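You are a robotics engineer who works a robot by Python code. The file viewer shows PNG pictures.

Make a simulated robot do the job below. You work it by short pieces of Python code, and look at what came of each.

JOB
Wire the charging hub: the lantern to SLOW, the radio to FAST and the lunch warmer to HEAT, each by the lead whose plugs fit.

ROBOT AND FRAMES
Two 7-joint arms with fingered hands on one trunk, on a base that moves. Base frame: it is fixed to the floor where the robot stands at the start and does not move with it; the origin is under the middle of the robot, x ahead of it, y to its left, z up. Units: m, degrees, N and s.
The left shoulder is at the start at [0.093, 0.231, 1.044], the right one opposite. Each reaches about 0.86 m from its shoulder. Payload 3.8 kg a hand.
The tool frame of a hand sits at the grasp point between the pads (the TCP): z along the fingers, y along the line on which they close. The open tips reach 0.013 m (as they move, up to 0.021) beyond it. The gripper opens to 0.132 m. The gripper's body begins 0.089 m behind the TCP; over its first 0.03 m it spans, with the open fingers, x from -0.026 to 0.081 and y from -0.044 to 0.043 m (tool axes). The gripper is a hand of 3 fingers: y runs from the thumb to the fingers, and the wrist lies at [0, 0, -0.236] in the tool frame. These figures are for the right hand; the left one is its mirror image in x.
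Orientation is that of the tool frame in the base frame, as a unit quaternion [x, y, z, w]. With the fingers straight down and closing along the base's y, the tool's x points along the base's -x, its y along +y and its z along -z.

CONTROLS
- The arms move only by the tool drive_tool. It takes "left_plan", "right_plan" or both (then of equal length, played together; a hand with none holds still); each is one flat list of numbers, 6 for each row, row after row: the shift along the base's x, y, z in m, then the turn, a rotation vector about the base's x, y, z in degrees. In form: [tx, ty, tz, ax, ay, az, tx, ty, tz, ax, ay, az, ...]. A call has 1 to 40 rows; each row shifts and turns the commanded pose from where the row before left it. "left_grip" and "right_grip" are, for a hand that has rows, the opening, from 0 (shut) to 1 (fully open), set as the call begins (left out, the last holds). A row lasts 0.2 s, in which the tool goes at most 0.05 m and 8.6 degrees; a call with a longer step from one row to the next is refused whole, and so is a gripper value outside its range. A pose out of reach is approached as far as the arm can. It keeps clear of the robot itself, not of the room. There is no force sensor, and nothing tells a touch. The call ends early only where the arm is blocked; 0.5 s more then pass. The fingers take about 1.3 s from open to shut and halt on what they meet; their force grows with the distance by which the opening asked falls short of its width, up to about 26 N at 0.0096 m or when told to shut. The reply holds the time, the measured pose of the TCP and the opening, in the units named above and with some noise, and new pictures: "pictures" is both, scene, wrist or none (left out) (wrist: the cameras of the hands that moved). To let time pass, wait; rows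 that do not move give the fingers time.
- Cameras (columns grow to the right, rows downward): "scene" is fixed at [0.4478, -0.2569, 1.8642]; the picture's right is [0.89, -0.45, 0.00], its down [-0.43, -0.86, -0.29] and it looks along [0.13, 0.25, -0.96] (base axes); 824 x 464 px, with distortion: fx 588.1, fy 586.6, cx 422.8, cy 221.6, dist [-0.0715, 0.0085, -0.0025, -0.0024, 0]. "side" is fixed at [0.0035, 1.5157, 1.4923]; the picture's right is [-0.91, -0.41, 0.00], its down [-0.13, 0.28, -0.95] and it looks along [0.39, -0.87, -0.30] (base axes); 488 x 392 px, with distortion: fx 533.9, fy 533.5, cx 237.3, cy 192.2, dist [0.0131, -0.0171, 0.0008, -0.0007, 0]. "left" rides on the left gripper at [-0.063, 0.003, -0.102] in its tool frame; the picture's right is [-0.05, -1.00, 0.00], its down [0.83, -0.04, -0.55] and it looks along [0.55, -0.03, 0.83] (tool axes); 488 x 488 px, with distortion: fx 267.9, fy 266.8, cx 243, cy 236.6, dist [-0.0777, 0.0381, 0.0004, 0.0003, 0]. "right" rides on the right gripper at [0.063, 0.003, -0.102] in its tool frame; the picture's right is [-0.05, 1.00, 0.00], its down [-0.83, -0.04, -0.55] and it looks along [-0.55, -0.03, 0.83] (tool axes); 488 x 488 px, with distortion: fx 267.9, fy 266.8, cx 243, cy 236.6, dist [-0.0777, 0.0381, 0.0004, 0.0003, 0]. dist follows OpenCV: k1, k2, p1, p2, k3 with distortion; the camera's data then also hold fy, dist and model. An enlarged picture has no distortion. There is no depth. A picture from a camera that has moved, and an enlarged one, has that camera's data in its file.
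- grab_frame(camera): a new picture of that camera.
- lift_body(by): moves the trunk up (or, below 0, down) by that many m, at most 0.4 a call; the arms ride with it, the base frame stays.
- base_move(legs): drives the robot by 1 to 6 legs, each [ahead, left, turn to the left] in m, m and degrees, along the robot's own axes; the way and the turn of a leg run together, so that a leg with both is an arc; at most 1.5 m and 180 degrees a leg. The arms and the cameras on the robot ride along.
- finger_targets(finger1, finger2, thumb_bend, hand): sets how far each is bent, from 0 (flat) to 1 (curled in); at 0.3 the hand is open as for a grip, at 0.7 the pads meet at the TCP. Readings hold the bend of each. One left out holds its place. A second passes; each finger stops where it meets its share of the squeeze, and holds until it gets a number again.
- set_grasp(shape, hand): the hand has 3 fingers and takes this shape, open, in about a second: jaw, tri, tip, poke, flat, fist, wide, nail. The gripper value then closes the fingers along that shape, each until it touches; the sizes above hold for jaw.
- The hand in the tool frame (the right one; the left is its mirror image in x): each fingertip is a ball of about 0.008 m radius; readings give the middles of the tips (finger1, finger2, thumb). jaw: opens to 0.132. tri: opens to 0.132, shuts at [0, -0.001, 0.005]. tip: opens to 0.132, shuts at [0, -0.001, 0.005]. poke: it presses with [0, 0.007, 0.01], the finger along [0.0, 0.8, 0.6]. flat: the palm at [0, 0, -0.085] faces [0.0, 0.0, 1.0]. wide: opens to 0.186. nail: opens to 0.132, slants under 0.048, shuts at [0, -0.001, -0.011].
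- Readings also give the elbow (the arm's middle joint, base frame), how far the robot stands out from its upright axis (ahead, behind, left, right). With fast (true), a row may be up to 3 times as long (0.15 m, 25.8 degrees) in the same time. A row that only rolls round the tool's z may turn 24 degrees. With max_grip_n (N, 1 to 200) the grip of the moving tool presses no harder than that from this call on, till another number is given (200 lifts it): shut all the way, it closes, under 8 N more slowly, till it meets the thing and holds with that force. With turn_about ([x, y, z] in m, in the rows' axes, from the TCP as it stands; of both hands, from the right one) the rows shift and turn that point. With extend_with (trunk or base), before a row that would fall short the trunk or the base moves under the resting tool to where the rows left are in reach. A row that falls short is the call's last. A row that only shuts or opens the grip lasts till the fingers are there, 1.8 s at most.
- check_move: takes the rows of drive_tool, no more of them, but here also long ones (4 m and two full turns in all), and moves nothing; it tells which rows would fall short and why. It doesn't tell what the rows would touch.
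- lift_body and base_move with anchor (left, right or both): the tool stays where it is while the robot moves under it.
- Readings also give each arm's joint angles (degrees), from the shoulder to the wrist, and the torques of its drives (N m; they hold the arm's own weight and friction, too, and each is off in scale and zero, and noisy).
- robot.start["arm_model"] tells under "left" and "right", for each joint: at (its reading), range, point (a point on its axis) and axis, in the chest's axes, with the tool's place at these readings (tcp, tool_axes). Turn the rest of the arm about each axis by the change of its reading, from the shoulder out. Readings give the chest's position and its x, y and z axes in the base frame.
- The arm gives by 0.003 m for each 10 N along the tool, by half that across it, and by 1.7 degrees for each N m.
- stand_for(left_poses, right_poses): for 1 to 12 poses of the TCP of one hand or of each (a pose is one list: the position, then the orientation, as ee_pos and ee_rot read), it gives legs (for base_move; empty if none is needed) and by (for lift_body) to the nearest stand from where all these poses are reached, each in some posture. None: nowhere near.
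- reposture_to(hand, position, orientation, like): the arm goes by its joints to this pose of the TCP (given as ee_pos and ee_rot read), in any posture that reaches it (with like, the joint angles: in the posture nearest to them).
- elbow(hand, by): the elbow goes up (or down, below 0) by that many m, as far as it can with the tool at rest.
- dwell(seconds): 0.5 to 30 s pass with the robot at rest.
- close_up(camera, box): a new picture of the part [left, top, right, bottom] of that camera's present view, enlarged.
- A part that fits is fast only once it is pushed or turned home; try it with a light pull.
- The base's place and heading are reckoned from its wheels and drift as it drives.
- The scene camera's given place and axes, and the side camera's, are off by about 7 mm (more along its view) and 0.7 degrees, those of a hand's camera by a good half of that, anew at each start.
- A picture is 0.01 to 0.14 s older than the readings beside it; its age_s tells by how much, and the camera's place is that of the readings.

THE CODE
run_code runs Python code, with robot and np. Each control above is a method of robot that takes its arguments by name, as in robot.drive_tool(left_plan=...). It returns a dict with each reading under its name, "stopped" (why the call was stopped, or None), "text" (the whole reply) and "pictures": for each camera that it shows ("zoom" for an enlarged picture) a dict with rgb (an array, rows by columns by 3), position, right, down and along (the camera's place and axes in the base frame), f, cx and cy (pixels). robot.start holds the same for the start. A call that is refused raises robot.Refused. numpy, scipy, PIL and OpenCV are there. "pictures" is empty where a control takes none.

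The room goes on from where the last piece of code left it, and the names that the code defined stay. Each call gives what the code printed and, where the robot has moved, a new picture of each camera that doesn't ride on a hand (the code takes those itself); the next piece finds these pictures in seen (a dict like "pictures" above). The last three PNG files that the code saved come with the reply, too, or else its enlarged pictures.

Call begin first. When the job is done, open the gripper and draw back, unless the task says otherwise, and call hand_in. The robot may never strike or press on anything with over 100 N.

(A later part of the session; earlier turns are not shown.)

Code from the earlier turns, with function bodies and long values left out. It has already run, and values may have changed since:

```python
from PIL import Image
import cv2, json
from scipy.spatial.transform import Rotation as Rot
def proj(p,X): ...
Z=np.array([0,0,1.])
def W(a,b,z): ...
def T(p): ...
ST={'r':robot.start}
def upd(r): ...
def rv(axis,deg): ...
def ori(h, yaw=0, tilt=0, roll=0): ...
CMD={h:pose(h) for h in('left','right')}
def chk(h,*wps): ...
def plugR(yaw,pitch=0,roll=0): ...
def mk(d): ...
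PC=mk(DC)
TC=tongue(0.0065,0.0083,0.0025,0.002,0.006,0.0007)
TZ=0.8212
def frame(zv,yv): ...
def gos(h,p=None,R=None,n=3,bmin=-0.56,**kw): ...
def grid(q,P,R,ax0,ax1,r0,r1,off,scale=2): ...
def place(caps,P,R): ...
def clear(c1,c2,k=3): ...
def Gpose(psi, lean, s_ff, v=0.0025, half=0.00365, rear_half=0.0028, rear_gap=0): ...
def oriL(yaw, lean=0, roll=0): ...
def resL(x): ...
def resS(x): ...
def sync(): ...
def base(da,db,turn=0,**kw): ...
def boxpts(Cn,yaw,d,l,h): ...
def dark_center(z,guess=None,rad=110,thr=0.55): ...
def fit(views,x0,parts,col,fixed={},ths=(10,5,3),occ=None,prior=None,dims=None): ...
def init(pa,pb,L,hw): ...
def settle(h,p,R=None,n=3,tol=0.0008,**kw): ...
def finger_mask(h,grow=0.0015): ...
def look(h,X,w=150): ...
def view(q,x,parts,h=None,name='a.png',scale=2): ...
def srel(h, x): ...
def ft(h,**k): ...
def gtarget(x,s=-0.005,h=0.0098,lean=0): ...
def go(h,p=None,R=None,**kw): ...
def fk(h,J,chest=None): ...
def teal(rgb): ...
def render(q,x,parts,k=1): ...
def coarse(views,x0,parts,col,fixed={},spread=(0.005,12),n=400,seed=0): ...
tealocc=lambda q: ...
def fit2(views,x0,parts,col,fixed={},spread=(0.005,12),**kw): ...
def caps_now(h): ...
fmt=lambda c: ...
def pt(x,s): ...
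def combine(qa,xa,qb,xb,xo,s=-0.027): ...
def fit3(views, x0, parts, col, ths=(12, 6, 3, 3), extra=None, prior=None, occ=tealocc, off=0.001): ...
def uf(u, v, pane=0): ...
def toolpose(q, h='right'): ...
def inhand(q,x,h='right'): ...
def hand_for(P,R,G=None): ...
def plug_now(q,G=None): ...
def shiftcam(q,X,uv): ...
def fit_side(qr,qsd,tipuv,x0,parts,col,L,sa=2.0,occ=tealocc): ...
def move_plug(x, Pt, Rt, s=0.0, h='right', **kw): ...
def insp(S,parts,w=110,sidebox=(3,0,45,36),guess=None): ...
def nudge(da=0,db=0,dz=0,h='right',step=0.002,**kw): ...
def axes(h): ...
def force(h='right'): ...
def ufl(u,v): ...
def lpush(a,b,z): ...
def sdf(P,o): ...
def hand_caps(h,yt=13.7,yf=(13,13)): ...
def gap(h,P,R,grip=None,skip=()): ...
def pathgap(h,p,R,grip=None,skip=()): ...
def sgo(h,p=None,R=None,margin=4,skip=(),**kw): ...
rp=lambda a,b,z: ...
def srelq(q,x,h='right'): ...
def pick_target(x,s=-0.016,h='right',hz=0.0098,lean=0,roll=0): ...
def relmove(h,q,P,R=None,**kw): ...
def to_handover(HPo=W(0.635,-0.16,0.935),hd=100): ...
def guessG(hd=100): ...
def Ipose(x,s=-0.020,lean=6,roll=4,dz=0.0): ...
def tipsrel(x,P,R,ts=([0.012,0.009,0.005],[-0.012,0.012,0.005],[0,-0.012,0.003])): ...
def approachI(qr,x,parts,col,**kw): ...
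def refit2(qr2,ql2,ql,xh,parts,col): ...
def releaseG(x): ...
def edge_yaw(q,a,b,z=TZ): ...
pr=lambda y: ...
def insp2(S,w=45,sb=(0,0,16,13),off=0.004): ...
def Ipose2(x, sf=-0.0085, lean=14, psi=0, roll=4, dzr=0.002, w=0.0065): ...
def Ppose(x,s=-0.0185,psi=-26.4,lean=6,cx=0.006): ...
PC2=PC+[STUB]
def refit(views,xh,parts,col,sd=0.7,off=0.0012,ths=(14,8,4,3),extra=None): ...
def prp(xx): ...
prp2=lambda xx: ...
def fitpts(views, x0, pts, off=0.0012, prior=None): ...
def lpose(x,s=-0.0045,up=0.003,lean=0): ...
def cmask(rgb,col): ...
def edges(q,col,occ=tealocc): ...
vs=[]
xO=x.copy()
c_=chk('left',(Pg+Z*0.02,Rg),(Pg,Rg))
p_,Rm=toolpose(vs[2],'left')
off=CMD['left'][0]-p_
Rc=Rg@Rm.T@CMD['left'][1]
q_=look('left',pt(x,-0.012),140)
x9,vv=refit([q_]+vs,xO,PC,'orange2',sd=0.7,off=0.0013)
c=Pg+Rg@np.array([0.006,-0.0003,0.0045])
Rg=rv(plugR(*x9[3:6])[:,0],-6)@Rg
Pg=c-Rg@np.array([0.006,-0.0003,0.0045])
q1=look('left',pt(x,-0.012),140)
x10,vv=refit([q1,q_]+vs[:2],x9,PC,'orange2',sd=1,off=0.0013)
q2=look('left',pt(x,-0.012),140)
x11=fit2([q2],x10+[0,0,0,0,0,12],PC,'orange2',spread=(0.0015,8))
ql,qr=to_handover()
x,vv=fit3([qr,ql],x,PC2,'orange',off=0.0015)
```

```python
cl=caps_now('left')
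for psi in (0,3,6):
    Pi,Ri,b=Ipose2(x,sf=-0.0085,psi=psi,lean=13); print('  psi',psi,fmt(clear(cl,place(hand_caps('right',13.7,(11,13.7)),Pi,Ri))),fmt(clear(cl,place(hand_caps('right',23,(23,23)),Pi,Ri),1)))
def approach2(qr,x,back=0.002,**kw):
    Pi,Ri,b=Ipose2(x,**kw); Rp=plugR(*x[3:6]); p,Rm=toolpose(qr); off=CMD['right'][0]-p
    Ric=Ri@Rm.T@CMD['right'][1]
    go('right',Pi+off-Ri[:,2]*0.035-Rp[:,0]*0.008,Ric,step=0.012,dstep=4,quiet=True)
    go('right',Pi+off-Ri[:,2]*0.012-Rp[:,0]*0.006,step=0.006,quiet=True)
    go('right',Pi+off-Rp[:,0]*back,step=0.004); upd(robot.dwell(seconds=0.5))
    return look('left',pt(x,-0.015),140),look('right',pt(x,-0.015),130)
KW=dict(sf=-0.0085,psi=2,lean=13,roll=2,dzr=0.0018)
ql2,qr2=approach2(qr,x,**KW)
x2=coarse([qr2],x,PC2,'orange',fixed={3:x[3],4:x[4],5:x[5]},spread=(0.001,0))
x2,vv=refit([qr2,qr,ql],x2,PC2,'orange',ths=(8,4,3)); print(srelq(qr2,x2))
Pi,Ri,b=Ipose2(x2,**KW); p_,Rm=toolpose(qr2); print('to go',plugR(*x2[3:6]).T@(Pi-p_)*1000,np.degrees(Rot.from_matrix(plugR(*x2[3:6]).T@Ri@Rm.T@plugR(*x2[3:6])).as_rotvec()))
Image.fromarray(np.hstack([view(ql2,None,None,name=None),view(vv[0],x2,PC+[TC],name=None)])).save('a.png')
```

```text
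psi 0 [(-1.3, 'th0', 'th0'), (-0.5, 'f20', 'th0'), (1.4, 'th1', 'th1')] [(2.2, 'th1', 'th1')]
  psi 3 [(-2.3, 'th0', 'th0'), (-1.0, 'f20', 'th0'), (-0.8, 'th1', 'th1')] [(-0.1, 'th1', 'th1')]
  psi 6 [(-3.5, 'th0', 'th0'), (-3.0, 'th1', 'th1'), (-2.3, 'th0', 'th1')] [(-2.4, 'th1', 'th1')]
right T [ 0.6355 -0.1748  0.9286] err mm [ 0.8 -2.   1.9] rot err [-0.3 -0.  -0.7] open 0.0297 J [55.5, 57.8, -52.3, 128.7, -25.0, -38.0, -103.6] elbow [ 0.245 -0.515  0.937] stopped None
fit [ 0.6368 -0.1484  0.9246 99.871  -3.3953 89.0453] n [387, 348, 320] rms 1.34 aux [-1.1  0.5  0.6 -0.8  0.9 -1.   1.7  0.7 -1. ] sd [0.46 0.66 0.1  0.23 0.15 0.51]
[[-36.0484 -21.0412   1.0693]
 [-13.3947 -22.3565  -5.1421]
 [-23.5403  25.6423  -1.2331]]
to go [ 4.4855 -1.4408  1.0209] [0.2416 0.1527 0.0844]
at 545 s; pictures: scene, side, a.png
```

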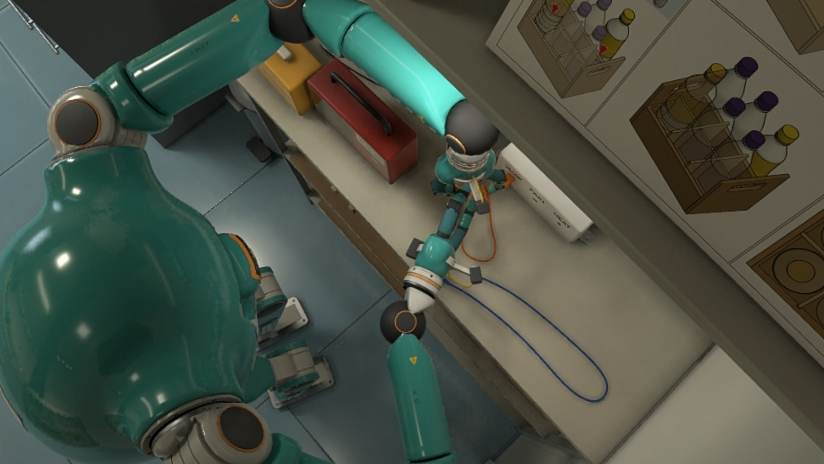

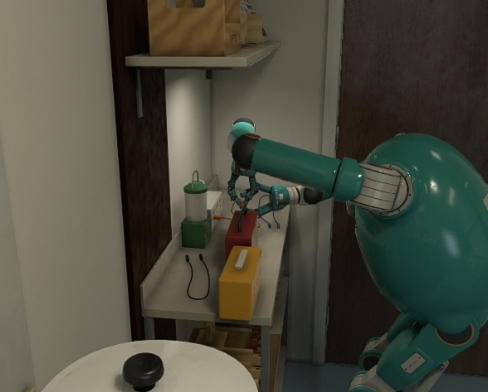

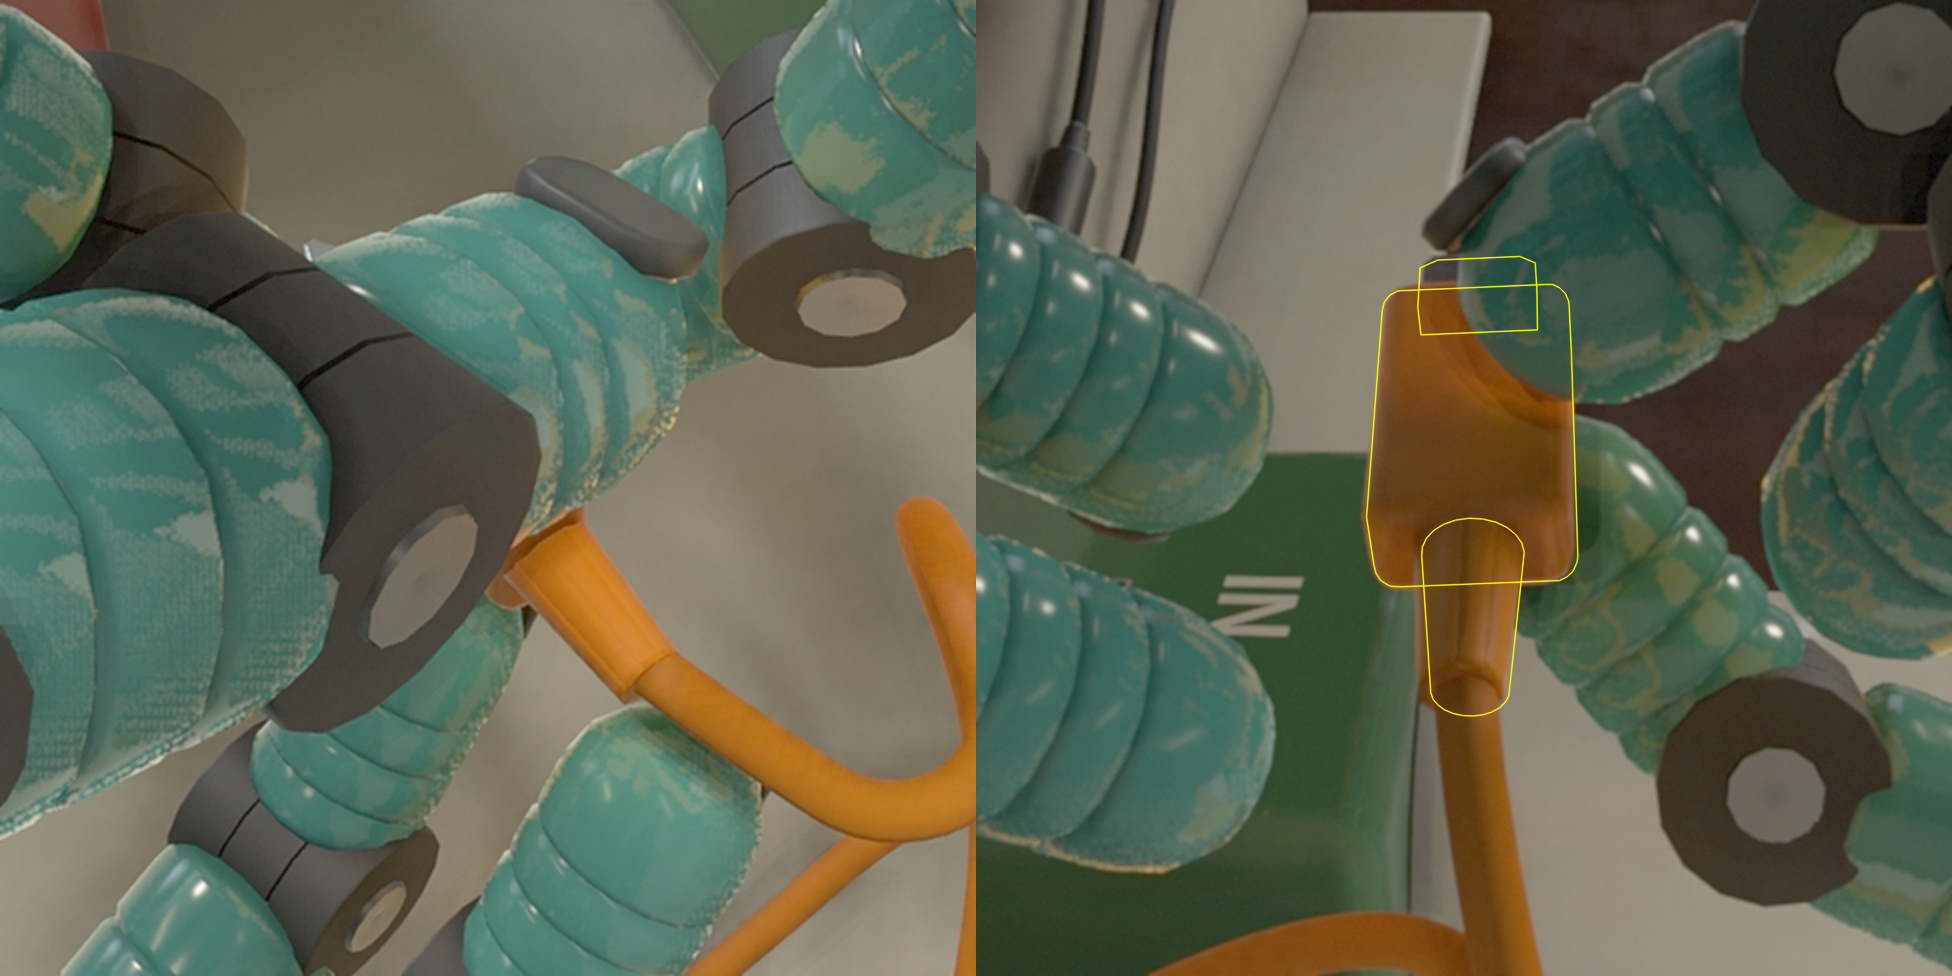

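```python
go('right',CMD['right'][0]+(Pi-p_),step=0.003,quiet=True); go('right',grip=0.16,quiet=True); upd(robot.dwell(seconds=0.6))
ql3,qr3=look('left',pt(x2,-0.024),130),look('right',pt(x2,-0.015),130); ql3['col']='orange2'
x3=coarse([qr3],x2,PC2,'orange',fixed={3:x2[3],4:x2[4],5:x2[5]},spread=(0.001,0))
x3,vv=refit([qr3,qr,ql],x3,PC2,'orange',ths=(8,4,3)); print(srelq(qr3,x3))
def balls(q,qh,h='right',im=None):
    p,R=toolpose(qh,h); im=np.ascontiguousarray(im)
    for t in ST['r'][h+'_fingertips']:
        X=p+R@np.array(t); u,v=proj(q,X); r_=q['f']*0.008/np.linalg.norm(X-q['position'])
        cv2.circle(im,(int(975-(2*u+0.5)),int(975-(2*v+0.5))),int(2*r_),(255,0,255),1)
    return im
Image.fromarray(np.hstack([balls(ql3,qr3,im=view(ql3,x3,PC+[TC],name=None)),balls(qr3,qr3,im=view(vv[0],x3,PC+[TC],name=None))])).save('a.png')
```

```text
fit [  0.637   -0.1491   0.9244 100.0874  -2.8458  89.254 ] n [463, 348, 319] rms 1.26 aux [-0.8  0.2  0.2 -0.4  0.2 -1.   1.   0.5 -1. ] sd [0.43 0.6  0.09 0.23 0.14 0.49]
[[-30.8241 -17.886    2.7801]
 [ -7.8281 -18.5785  -2.037 ]
 [-17.4565  19.7311   0.4929]]
at 548 s; pictures: scene, side, a.png
```

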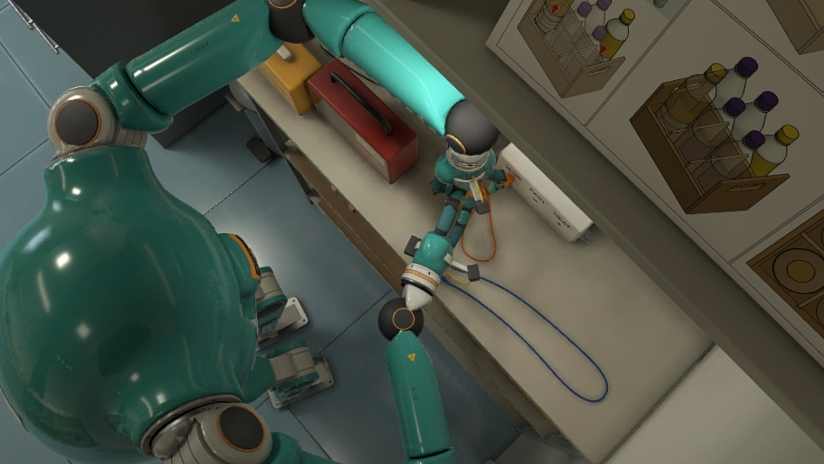

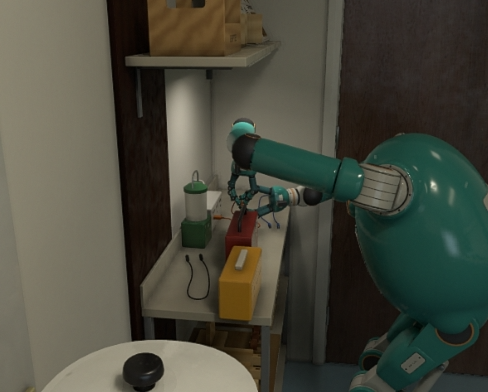

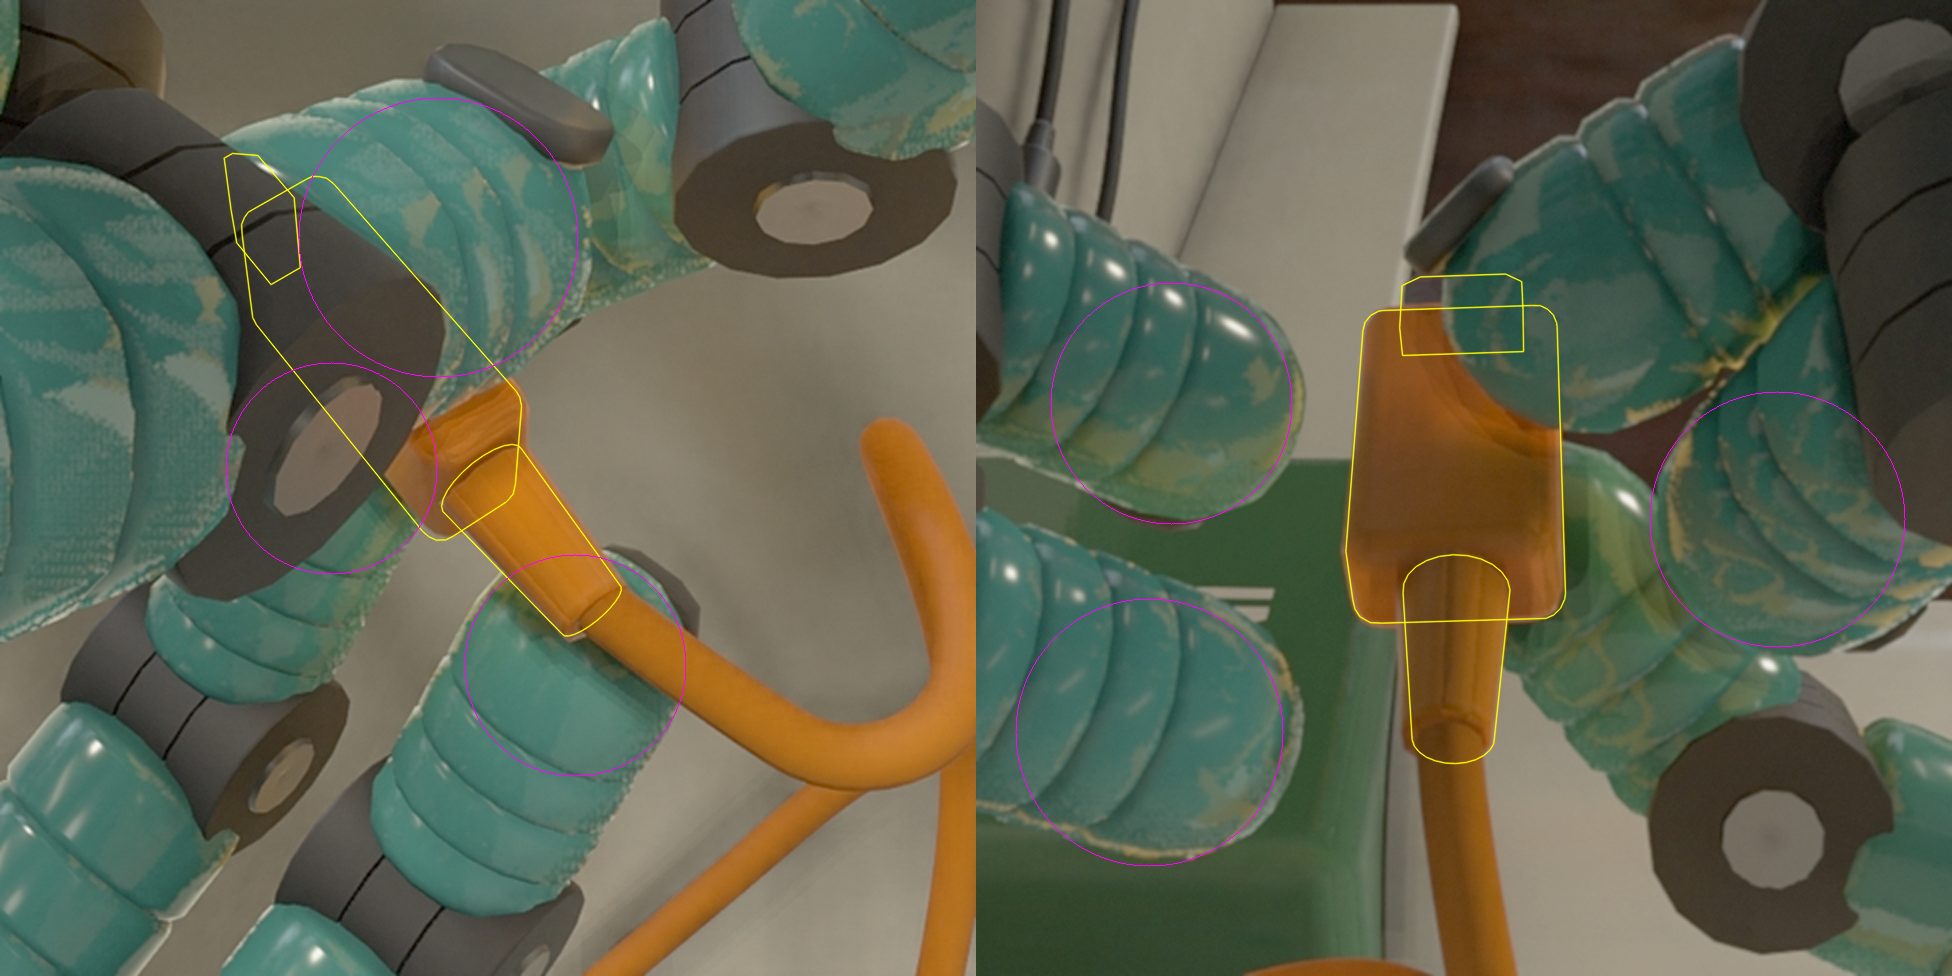

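```python
Rp=plugR(*x3[3:6])
go('right',CMD['right'][0]+Rp@np.array([-0.0013,-0.0005,-0.001]),quiet=True); upd(robot.dwell(seconds=0.5))
qr3=look('right',pt(x3,-0.015),130); x3,vv=refit([qr3,qr,ql],x3,PC2,'orange',ths=(12,6,4,3)); print(srelq(qr3,x3))
go('right',grip=0,max_grip_n=12,quiet=True); upd(robot.dwell(seconds=0.6)); print(ST['r']['right_fingertips'],ST['r']['right_bend'])
ql4,qr4=look('left',pt(x3,-0.024),130),look('right',pt(x3,-0.015),130)
print(srelq(qr4,x3))
Image.fromarray(np.hstack([balls(ql4,qr4,im=view(ql4,x3,PC+[TC],name=None)),balls(qr4,qr4,im=view(qr4,x3,PC+[TC],name=None))])).save('a.png')
```

```text
fit [  0.6366  -0.1486   0.9246 100.1733  -2.8572  89.099 ] n [433, 346, 320] rms 1.25 aux [-1.3  0.6  0.5 -0.9  0.8 -1.1  1.6  0.5 -1. ] sd [0.44 0.63 0.09 0.23 0.17 0.52]
[[-32.1517 -19.3639   3.0881]
 [ -9.1454 -20.0951  -1.6735]
 [-18.9659  18.7831  -0.4159]]
[[0.0118, 0.0082, 0.0044], [-0.0128, 0.0111, 0.0058], [-0.0002, -0.0133, 0.0048]] [0.7, 0.68, 0.68]
[[-32.0164  -8.543    1.8844]
 [ -7.8849 -12.6651  -2.1419]
 [-19.0445  12.3281   0.2917]]
at 551 s; pictures: scene, side, a.png
```

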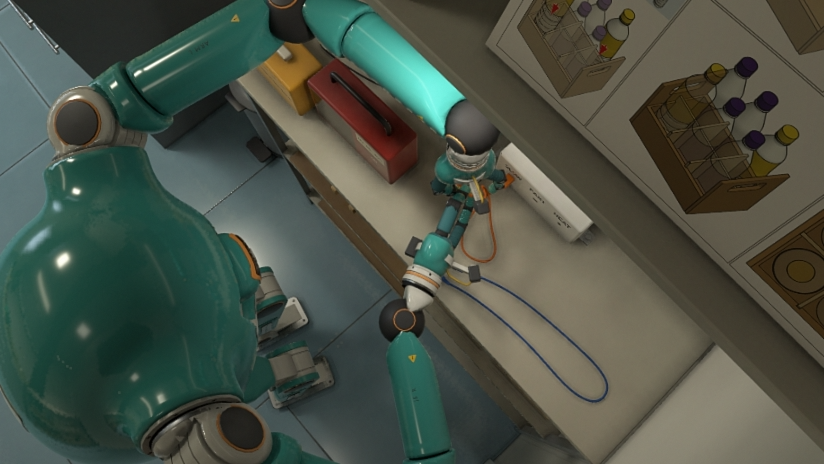

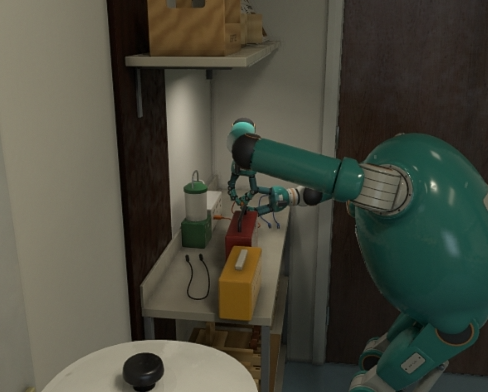

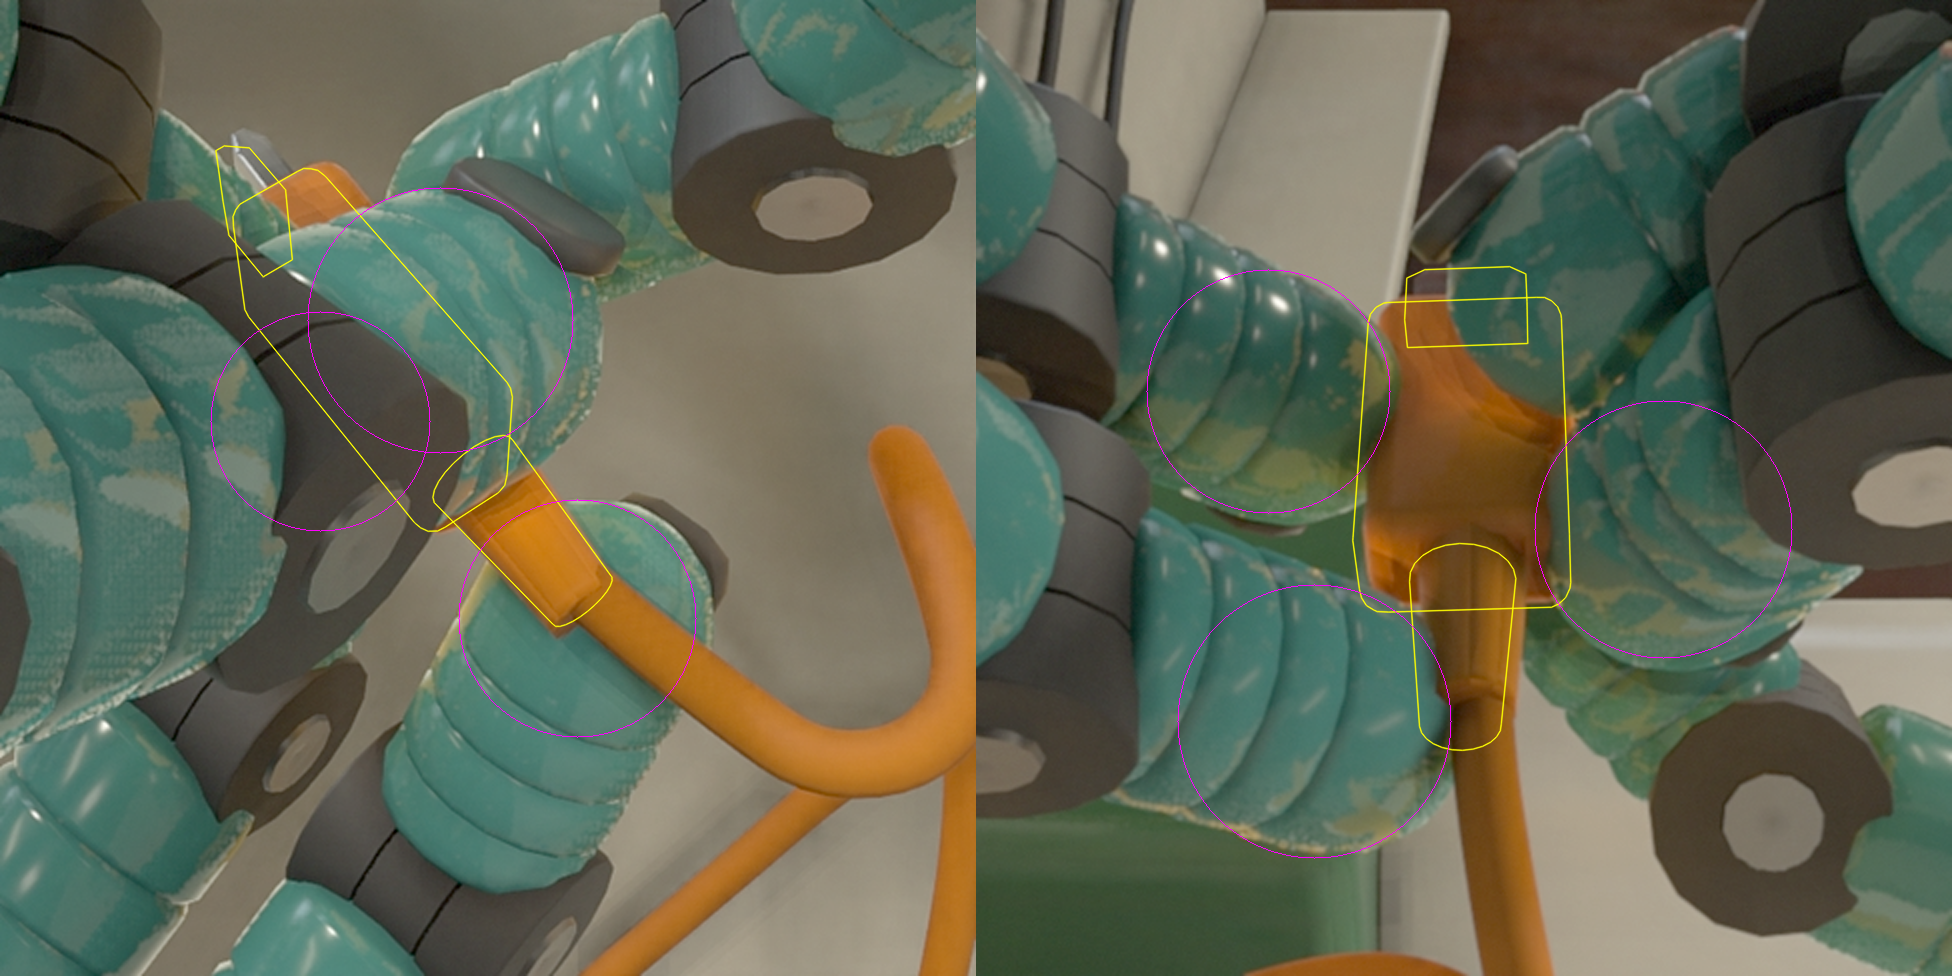

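```python
ft('right',finger1=0.709,finger2=0.700,thumb_bend=0.690)
go('right',max_grip_n=20,quiet=True); upd(robot.dwell(seconds=0.6)); print(ST['r']['right_fingertips'],ST['r']['right_bend'])
qr5=look('right',pt(x3,-0.015),130)
Image.fromarray(np.hstack([balls(qr4,qr4,im=view(qr4,x3,PC+[TC],name=None)),balls(qr5,qr5,im=view(qr5,x3,PC+[TC],name=None))])).save('a.png')
```

```text
right tips [[0.0116, 0.0076, 0.0055], [-0.0119, 0.0127, 0.006], [0.0004, -0.014, 0.0048]] bend [0.7, 0.67, 0.68] 0.0099
[[0.0127, 0.0079, 0.0062], [-0.0116, 0.013, 0.0046], [0.0004, -0.014, 0.0048]] [0.7, 0.67, 0.68]
at 553 s; pictures: scene, side, a.png
```

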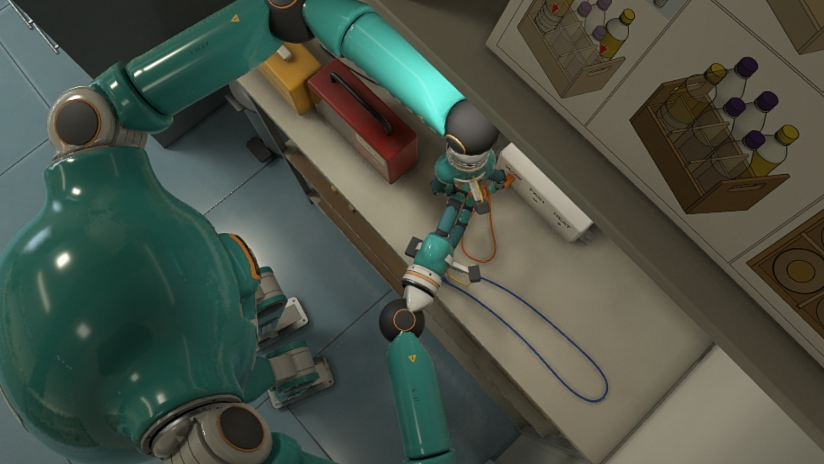

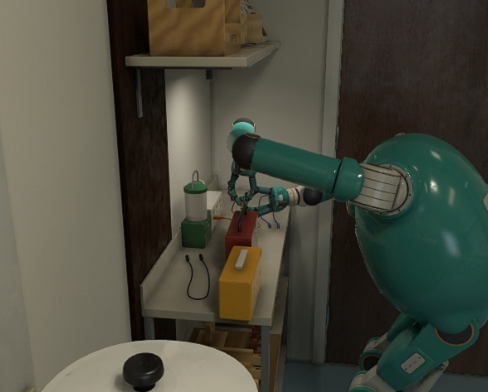

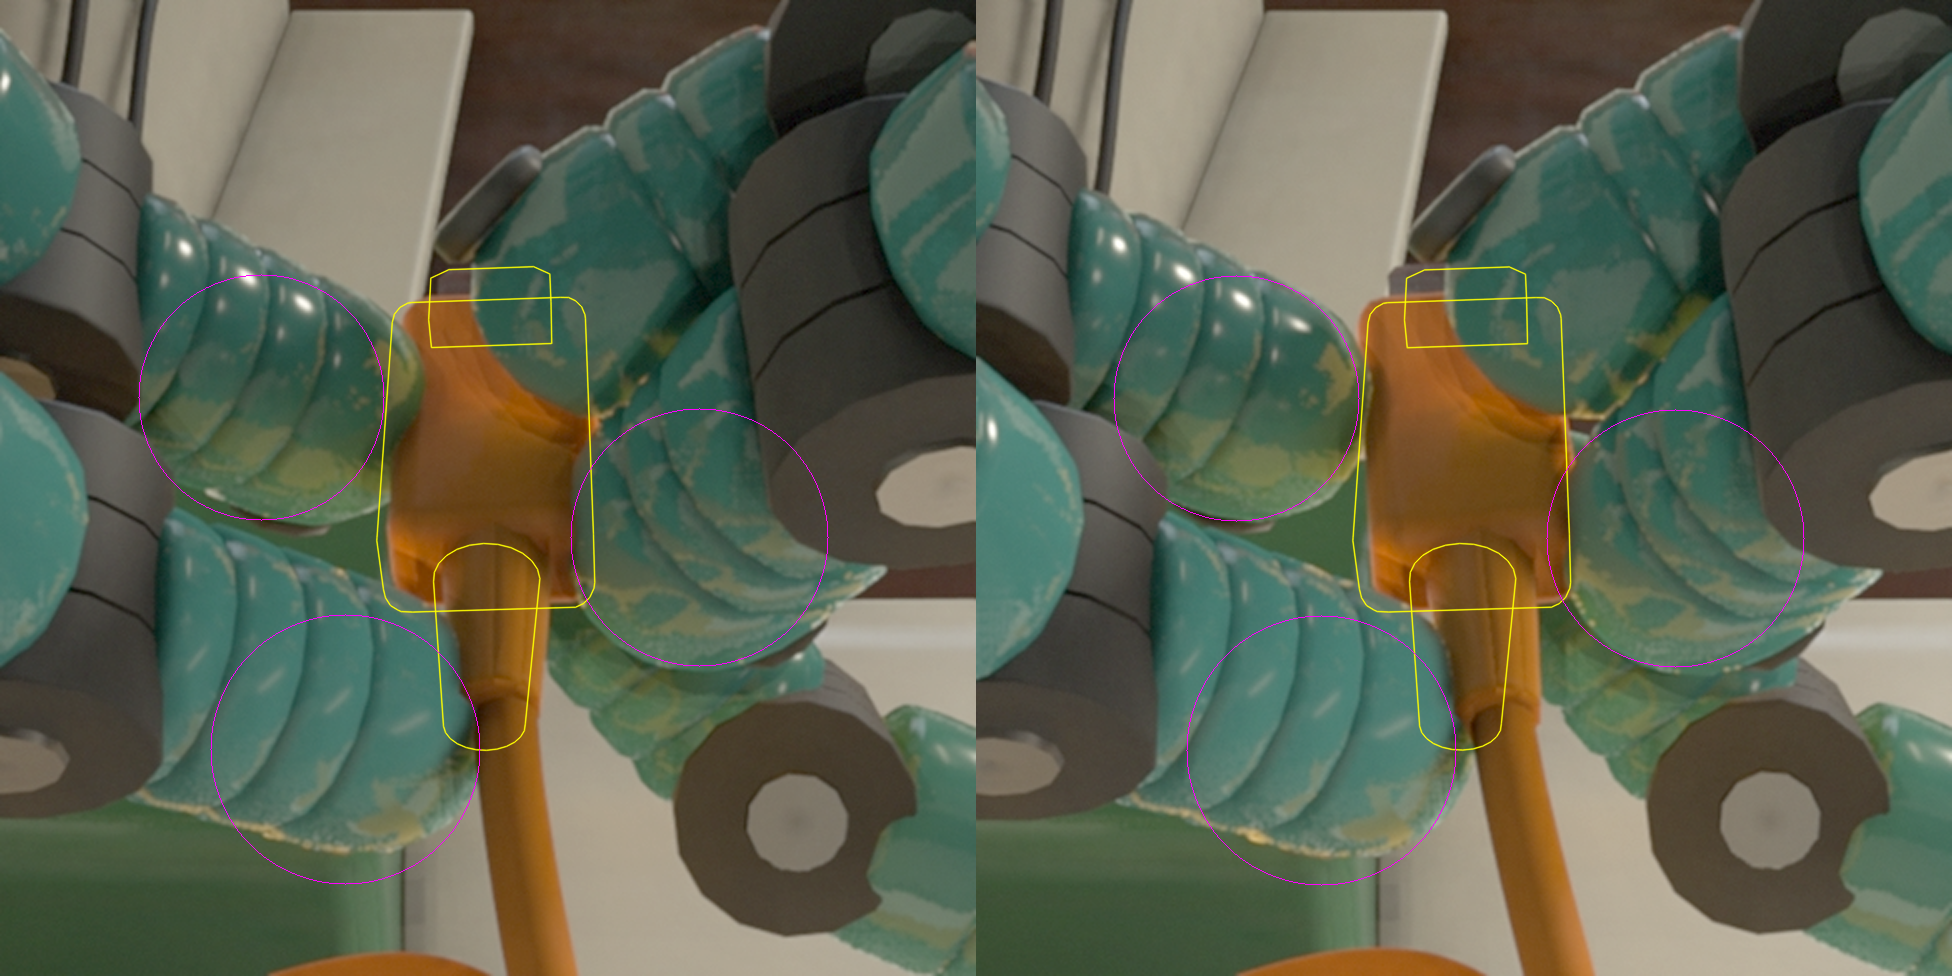

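```python
ft('right',finger2=0.725,thumb_bend=0.705)
upd(robot.dwell(seconds=0.6)); print(ST['r']['right_fingertips'],ST['r']['right_bend'])
qr6=look('right',pt(x3,-0.015),130)
Image.fromarray(np.hstack([view(qr4,x3,PC+[TC],name=None),balls(qr6,qr6,im=view(qr6,x3,PC+[TC],name=None))])).save('a.png')
print(ST['r']['text'][:1500])
```

```text
right tips [[0.0126, 0.0109, 0.0062], [-0.0119, 0.0117, 0.0057], [-0.0001, -0.0121, 0.0052]] bend [0.68, 0.67, 0.7] 0.0107
[[0.0123, 0.0077, 0.0051], [-0.0119, 0.0104, 0.0059], [0.0002, -0.0137, 0.0047]] [0.7, 0.68, 0.69]
time: 554.5
left_ee_pos: [0.6537, 0.0079, 0.9336]
left_ee_rot: [0.777, 0.629, -0.004, -0.002]
left_opening: 0.0464
left_shape: fingers
left_bend: [0.42, 0.67, 0.71]
left_fingertips: [[-0.0116, 0.0543, 0.0044], [0.0114, 0.0128, 0.0053], [0.0003, -0.006, 0.0035]]
left_joint angles: [122.4, 33.7, -80.4, 76.7, -78.0, 89.1, -122.8]
left_joint torques: [17.32, 7.22, 9.06, -0.6, 0.06, -0.16, 0.14]
left_elbow: [0.5201, 0.2758, 1.1672]
right_ee_pos: [0.6595, -0.0022, 0.9244]
right_ee_rot: [0.66, -0.287, 0.337, -0.607]
right_opening: 0.0088
right_shape: fingers
right_bend: [0.7, 0.68, 0.69]
right_fingertips: [[0.0123, 0.0077, 0.0051], [-0.0119, 0.0104, 0.0059], [0.0002, -0.0137, 0.0047]]
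right_joint angles: [55.5, 57.0, -52.6, 128.4, -25.5, -38.3, -103.8]
right_joint torques: [10.09, 5.67, 5.46, 4.47, -0.61, 0.1, -0.1]
right_elbow: [0.3727, -0.4268, 0.933]
trunk travel left (down, up): [-0.396, 0.085]
robot x, y, heading: [0.1241, 0.0341, 0.1]
stands out: [0.602, 0.28, 0.315, 0.53]
chest position: [0.1578, 0.0338, 1.0982]
chest axes: [[0.9122, -0.0008, -0.4097], [0.0008, 1.0, 0.0], [0.4097, -0.0003, 0.9122]]
at 554 s; pictures: scene, side, a.png
```

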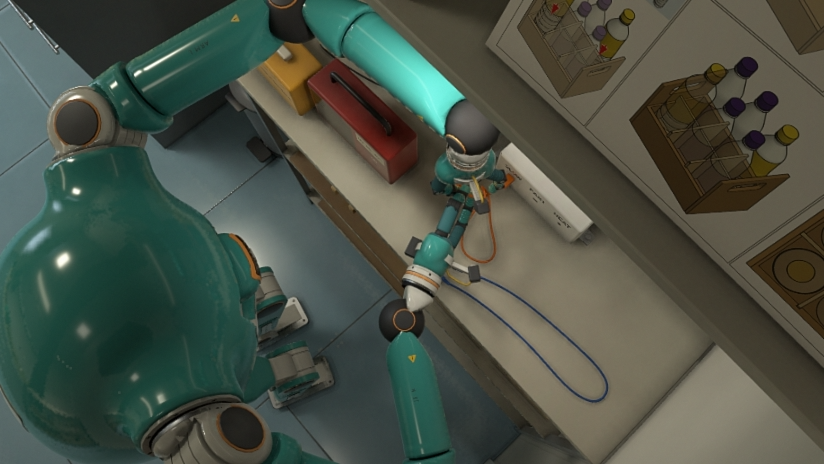

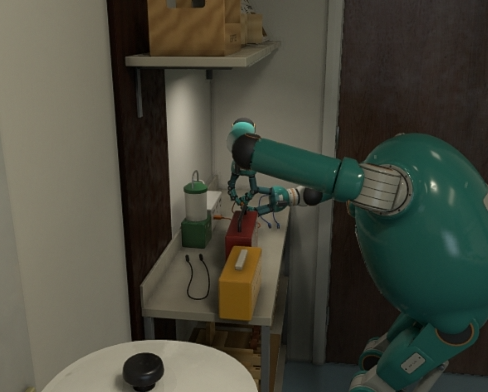

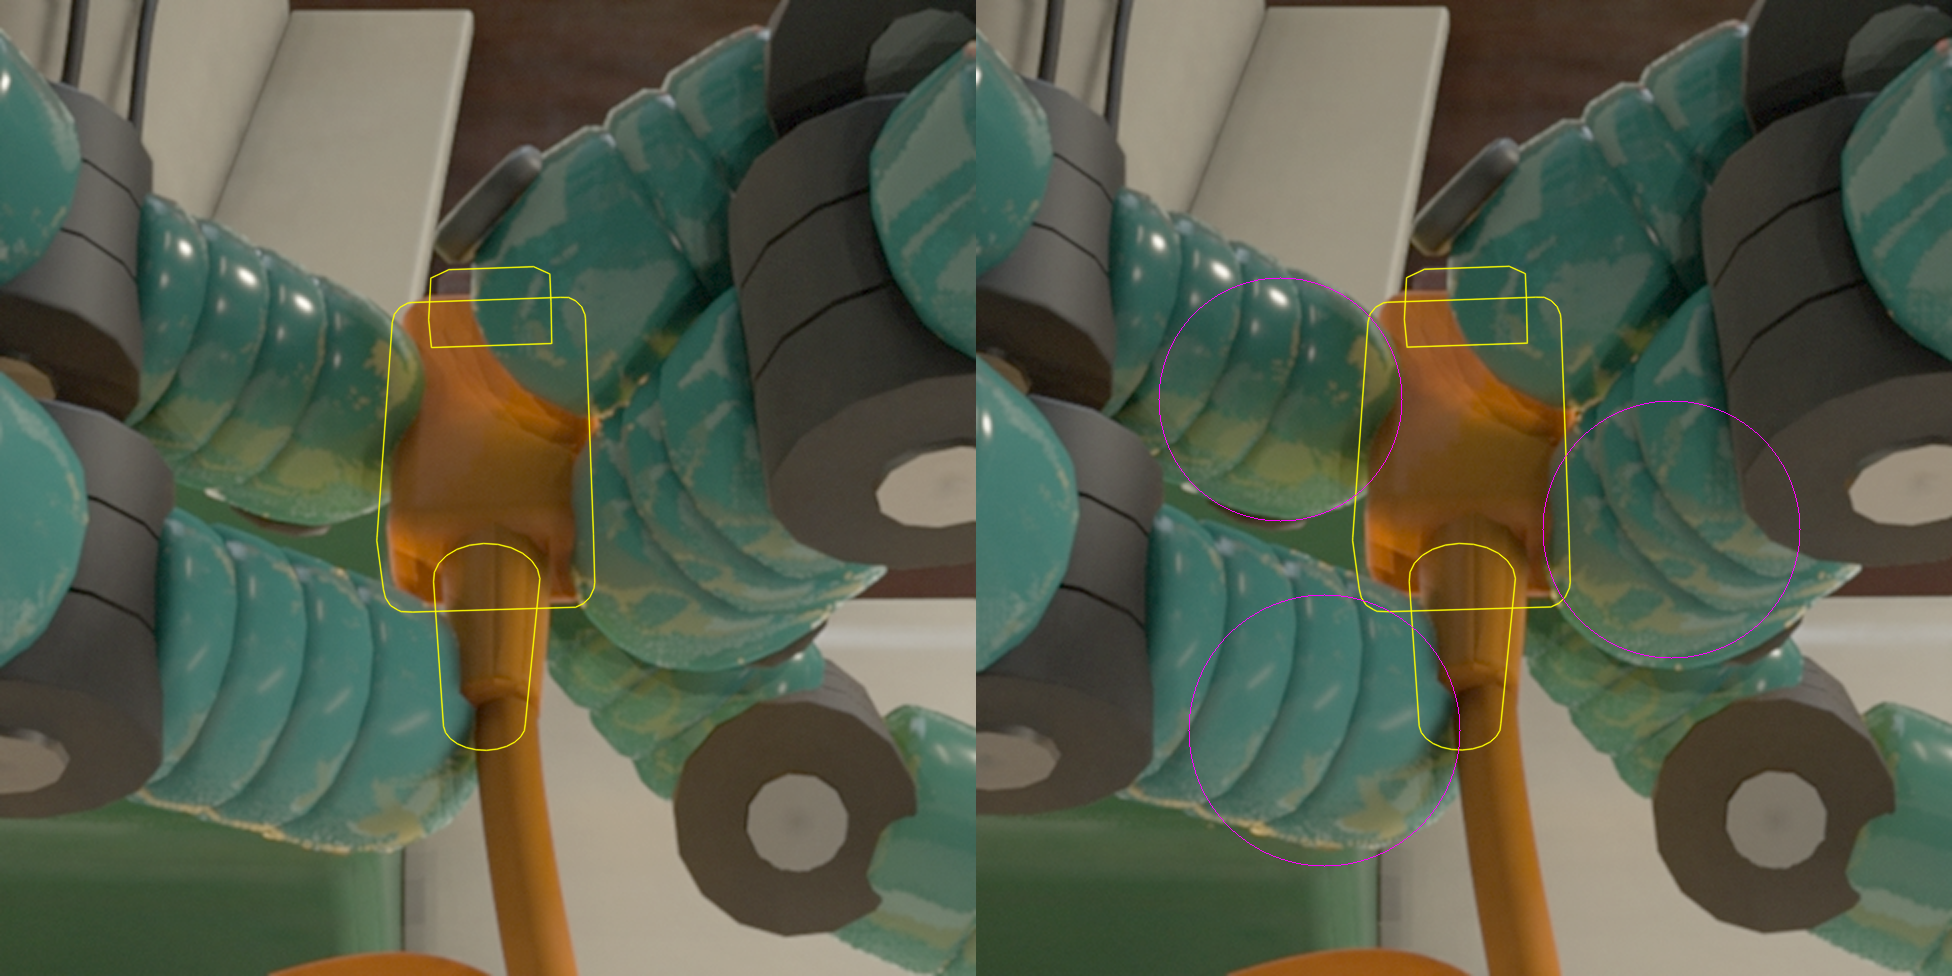

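```python
go('right',grip=0.16,max_grip_n=12,quiet=True); upd(robot.dwell(seconds=0.6))
Rp=plugR(*x3[3:6])
go('right',CMD['right'][0]+Rp@np.array([-0.002,0,-0.004]),quiet=True); go('right',CMD['right'][0]+Rp@np.array([0.002,0,0.002]),quiet=True); upd(robot.dwell(seconds=0.5))
def meas(xh,col,parts=None,lcol=None):
    parts=parts or PC2
    ql_,qr_=look('left',pt(xh,-0.022),140),look('right',pt(xh,-0.015),130); ql_['col']=lcol or col
    xx=coarse([qr_,ql_],xh,parts,col,spread=(0.0008,2))
    xx,vv=refit([qr_,ql_],xx,parts,col,sd=3,ths=(8,4,3),off=0.001); print(srelq(qr_,xx))
    Image.fromarray(np.hstack([balls(ql_,qr_,im=view(vv[1],xx,parts[:2]+[TC],name=None)),balls(qr_,qr_,im=view(vv[0],xx,parts[:2]+[TC],name=None))])).save('a.png')
    return xx,qr_,ql_
x4,qr4,ql4=meas(x3,'orange',lcol='orange2')
```

```text
fit [ 0.638  -0.1481  0.9254 97.804  -1.1987 94.3839] n [415, 123] rms 1.32 aux [ 0.1  0.8  0.2  1.7 -0.1] sd [0.49 0.67 0.12 0.52 0.2  1.48]
[[-34.0357 -19.447    2.5449]
 [-10.4508 -20.3329  -3.434 ]
 [-18.8478  18.1496  -4.1037]]
at 558 s; pictures: scene, side, a.png
```

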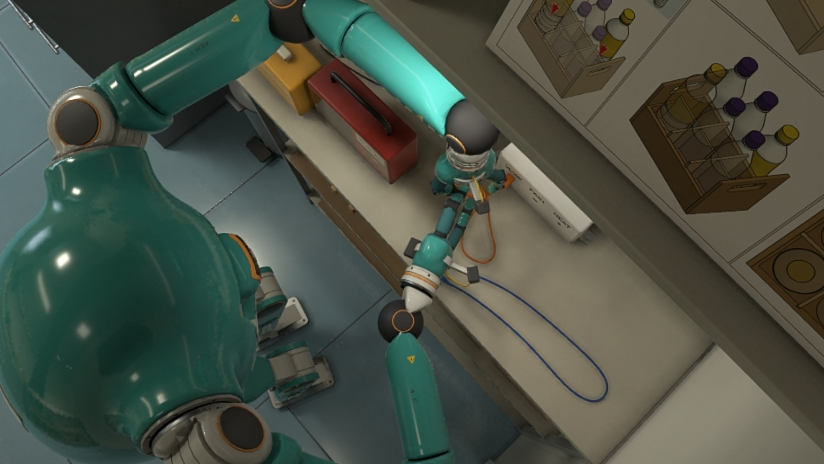

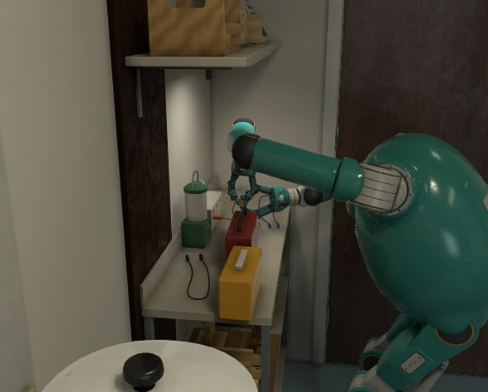

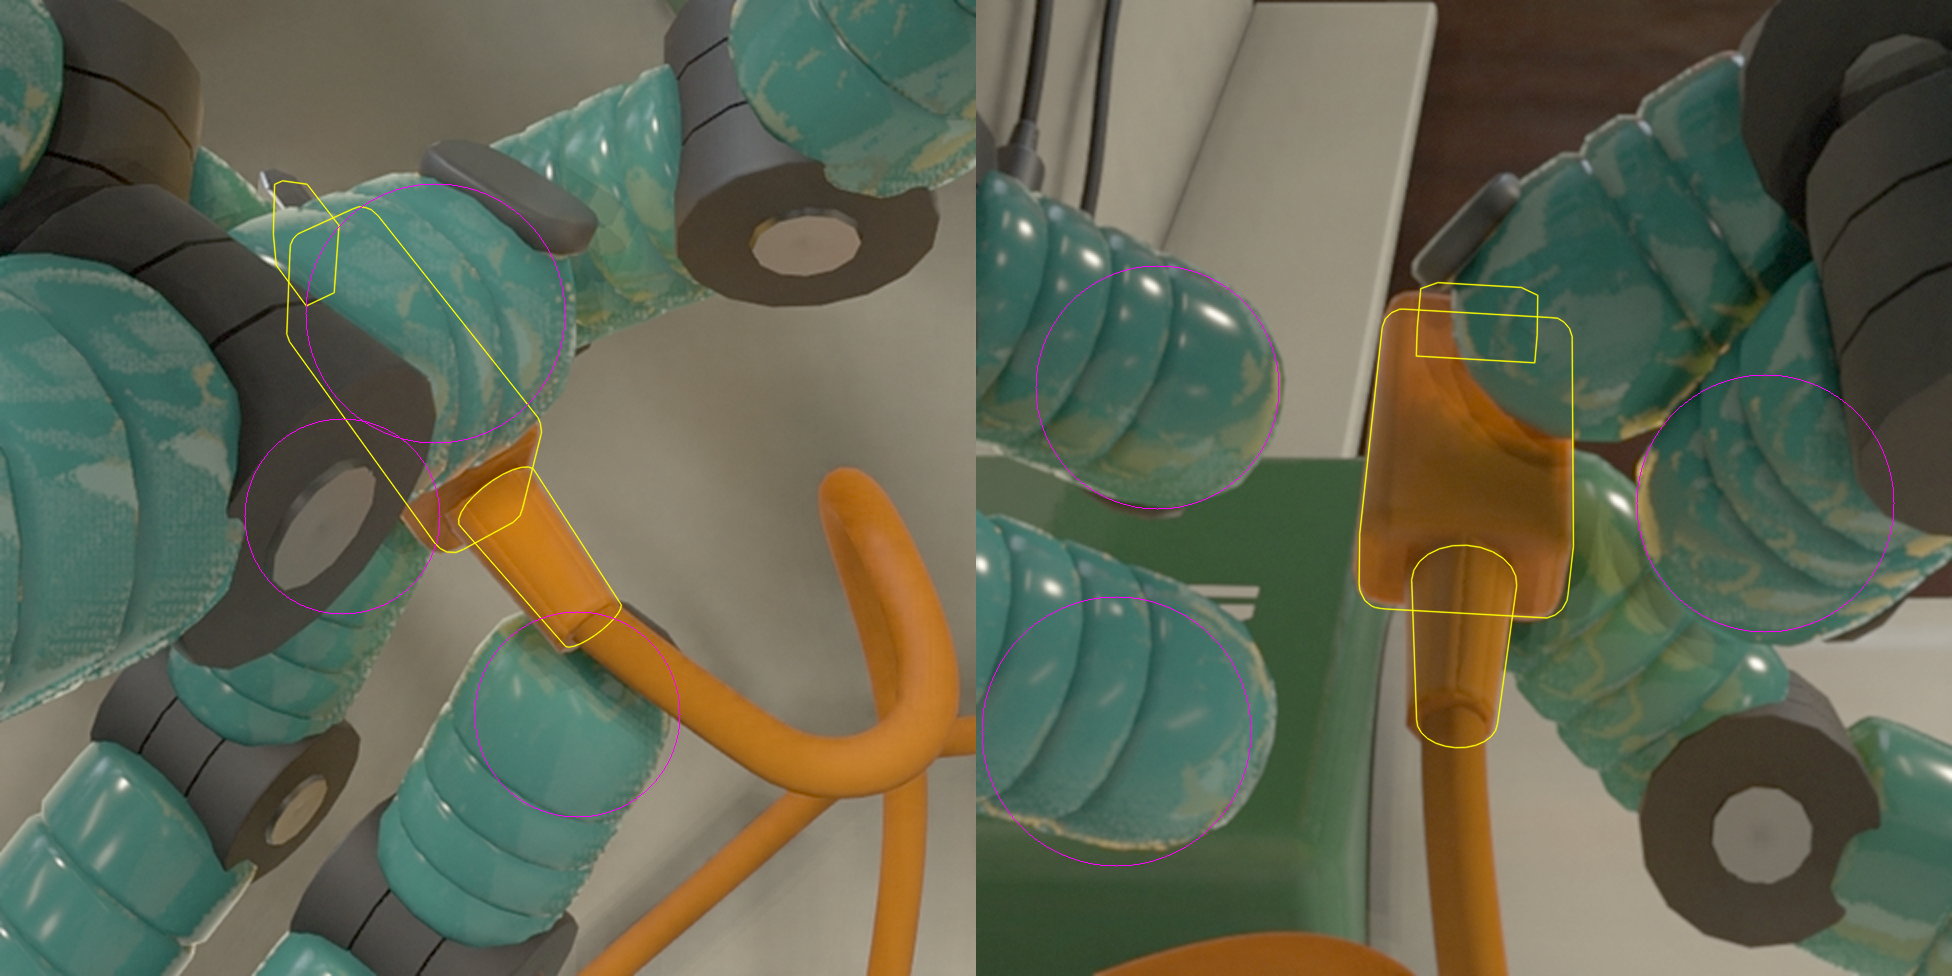

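```python
x5,vv=refit([qr4,ql4],x4,PC2,'orange',sd=6,ths=(14,8,4,3),off=0.001,extra=[(0,(-0.034,0,0),uf(1452,722,1)),(1,(0.0065,0.003,0),uf(265,175)),(1,(-0.034,0,0),uf(592,625)),(0,(-0.0005,-0.0055,-0.0034),uf(1398,296,1))]); print(srelq(qr4,x5))
Image.fromarray(np.hstack([balls(ql4,qr4,im=view(vv[1],x5,PC+[TC],name=None)),balls(qr4,qr4,im=view(vv[0],x5,PC+[TC],name=None))])).save('a.png')
KW=dict(sf=-0.009,psi=2,lean=13,roll=2,dzr=0.0008)
Pi,Ri,b=Ipose2(x5,**KW); p_,Rm=toolpose(qr4); print('to go',plugR(*x5[3:6]).T@(Pi-p_)*1000,np.degrees(Rot.from_matrix(plugR(*x5[3:6]).T@Ri@Rm.T@plugR(*x5[3:6])).as_rotvec()))
```

```text
fit [ 0.6369 -0.1489  0.9254 98.5674 -1.0562 98.4319] n [423, 168] rms 1.24 aux [ 0.3  0.6 -1.7  1.6 -1.6] sd [0.41 0.57 0.1  0.31 0.19 1.39]
[[-33.3913 -19.0619   4.5955]
 [ -9.7293 -20.3781  -0.9863]
 [-18.0603  17.9662  -4.4741]]
to go [-0.3503  2.8014 -0.8431] [ 9.7154 -1.0044  2.5563]
at 558 s; pictures: a.png
```

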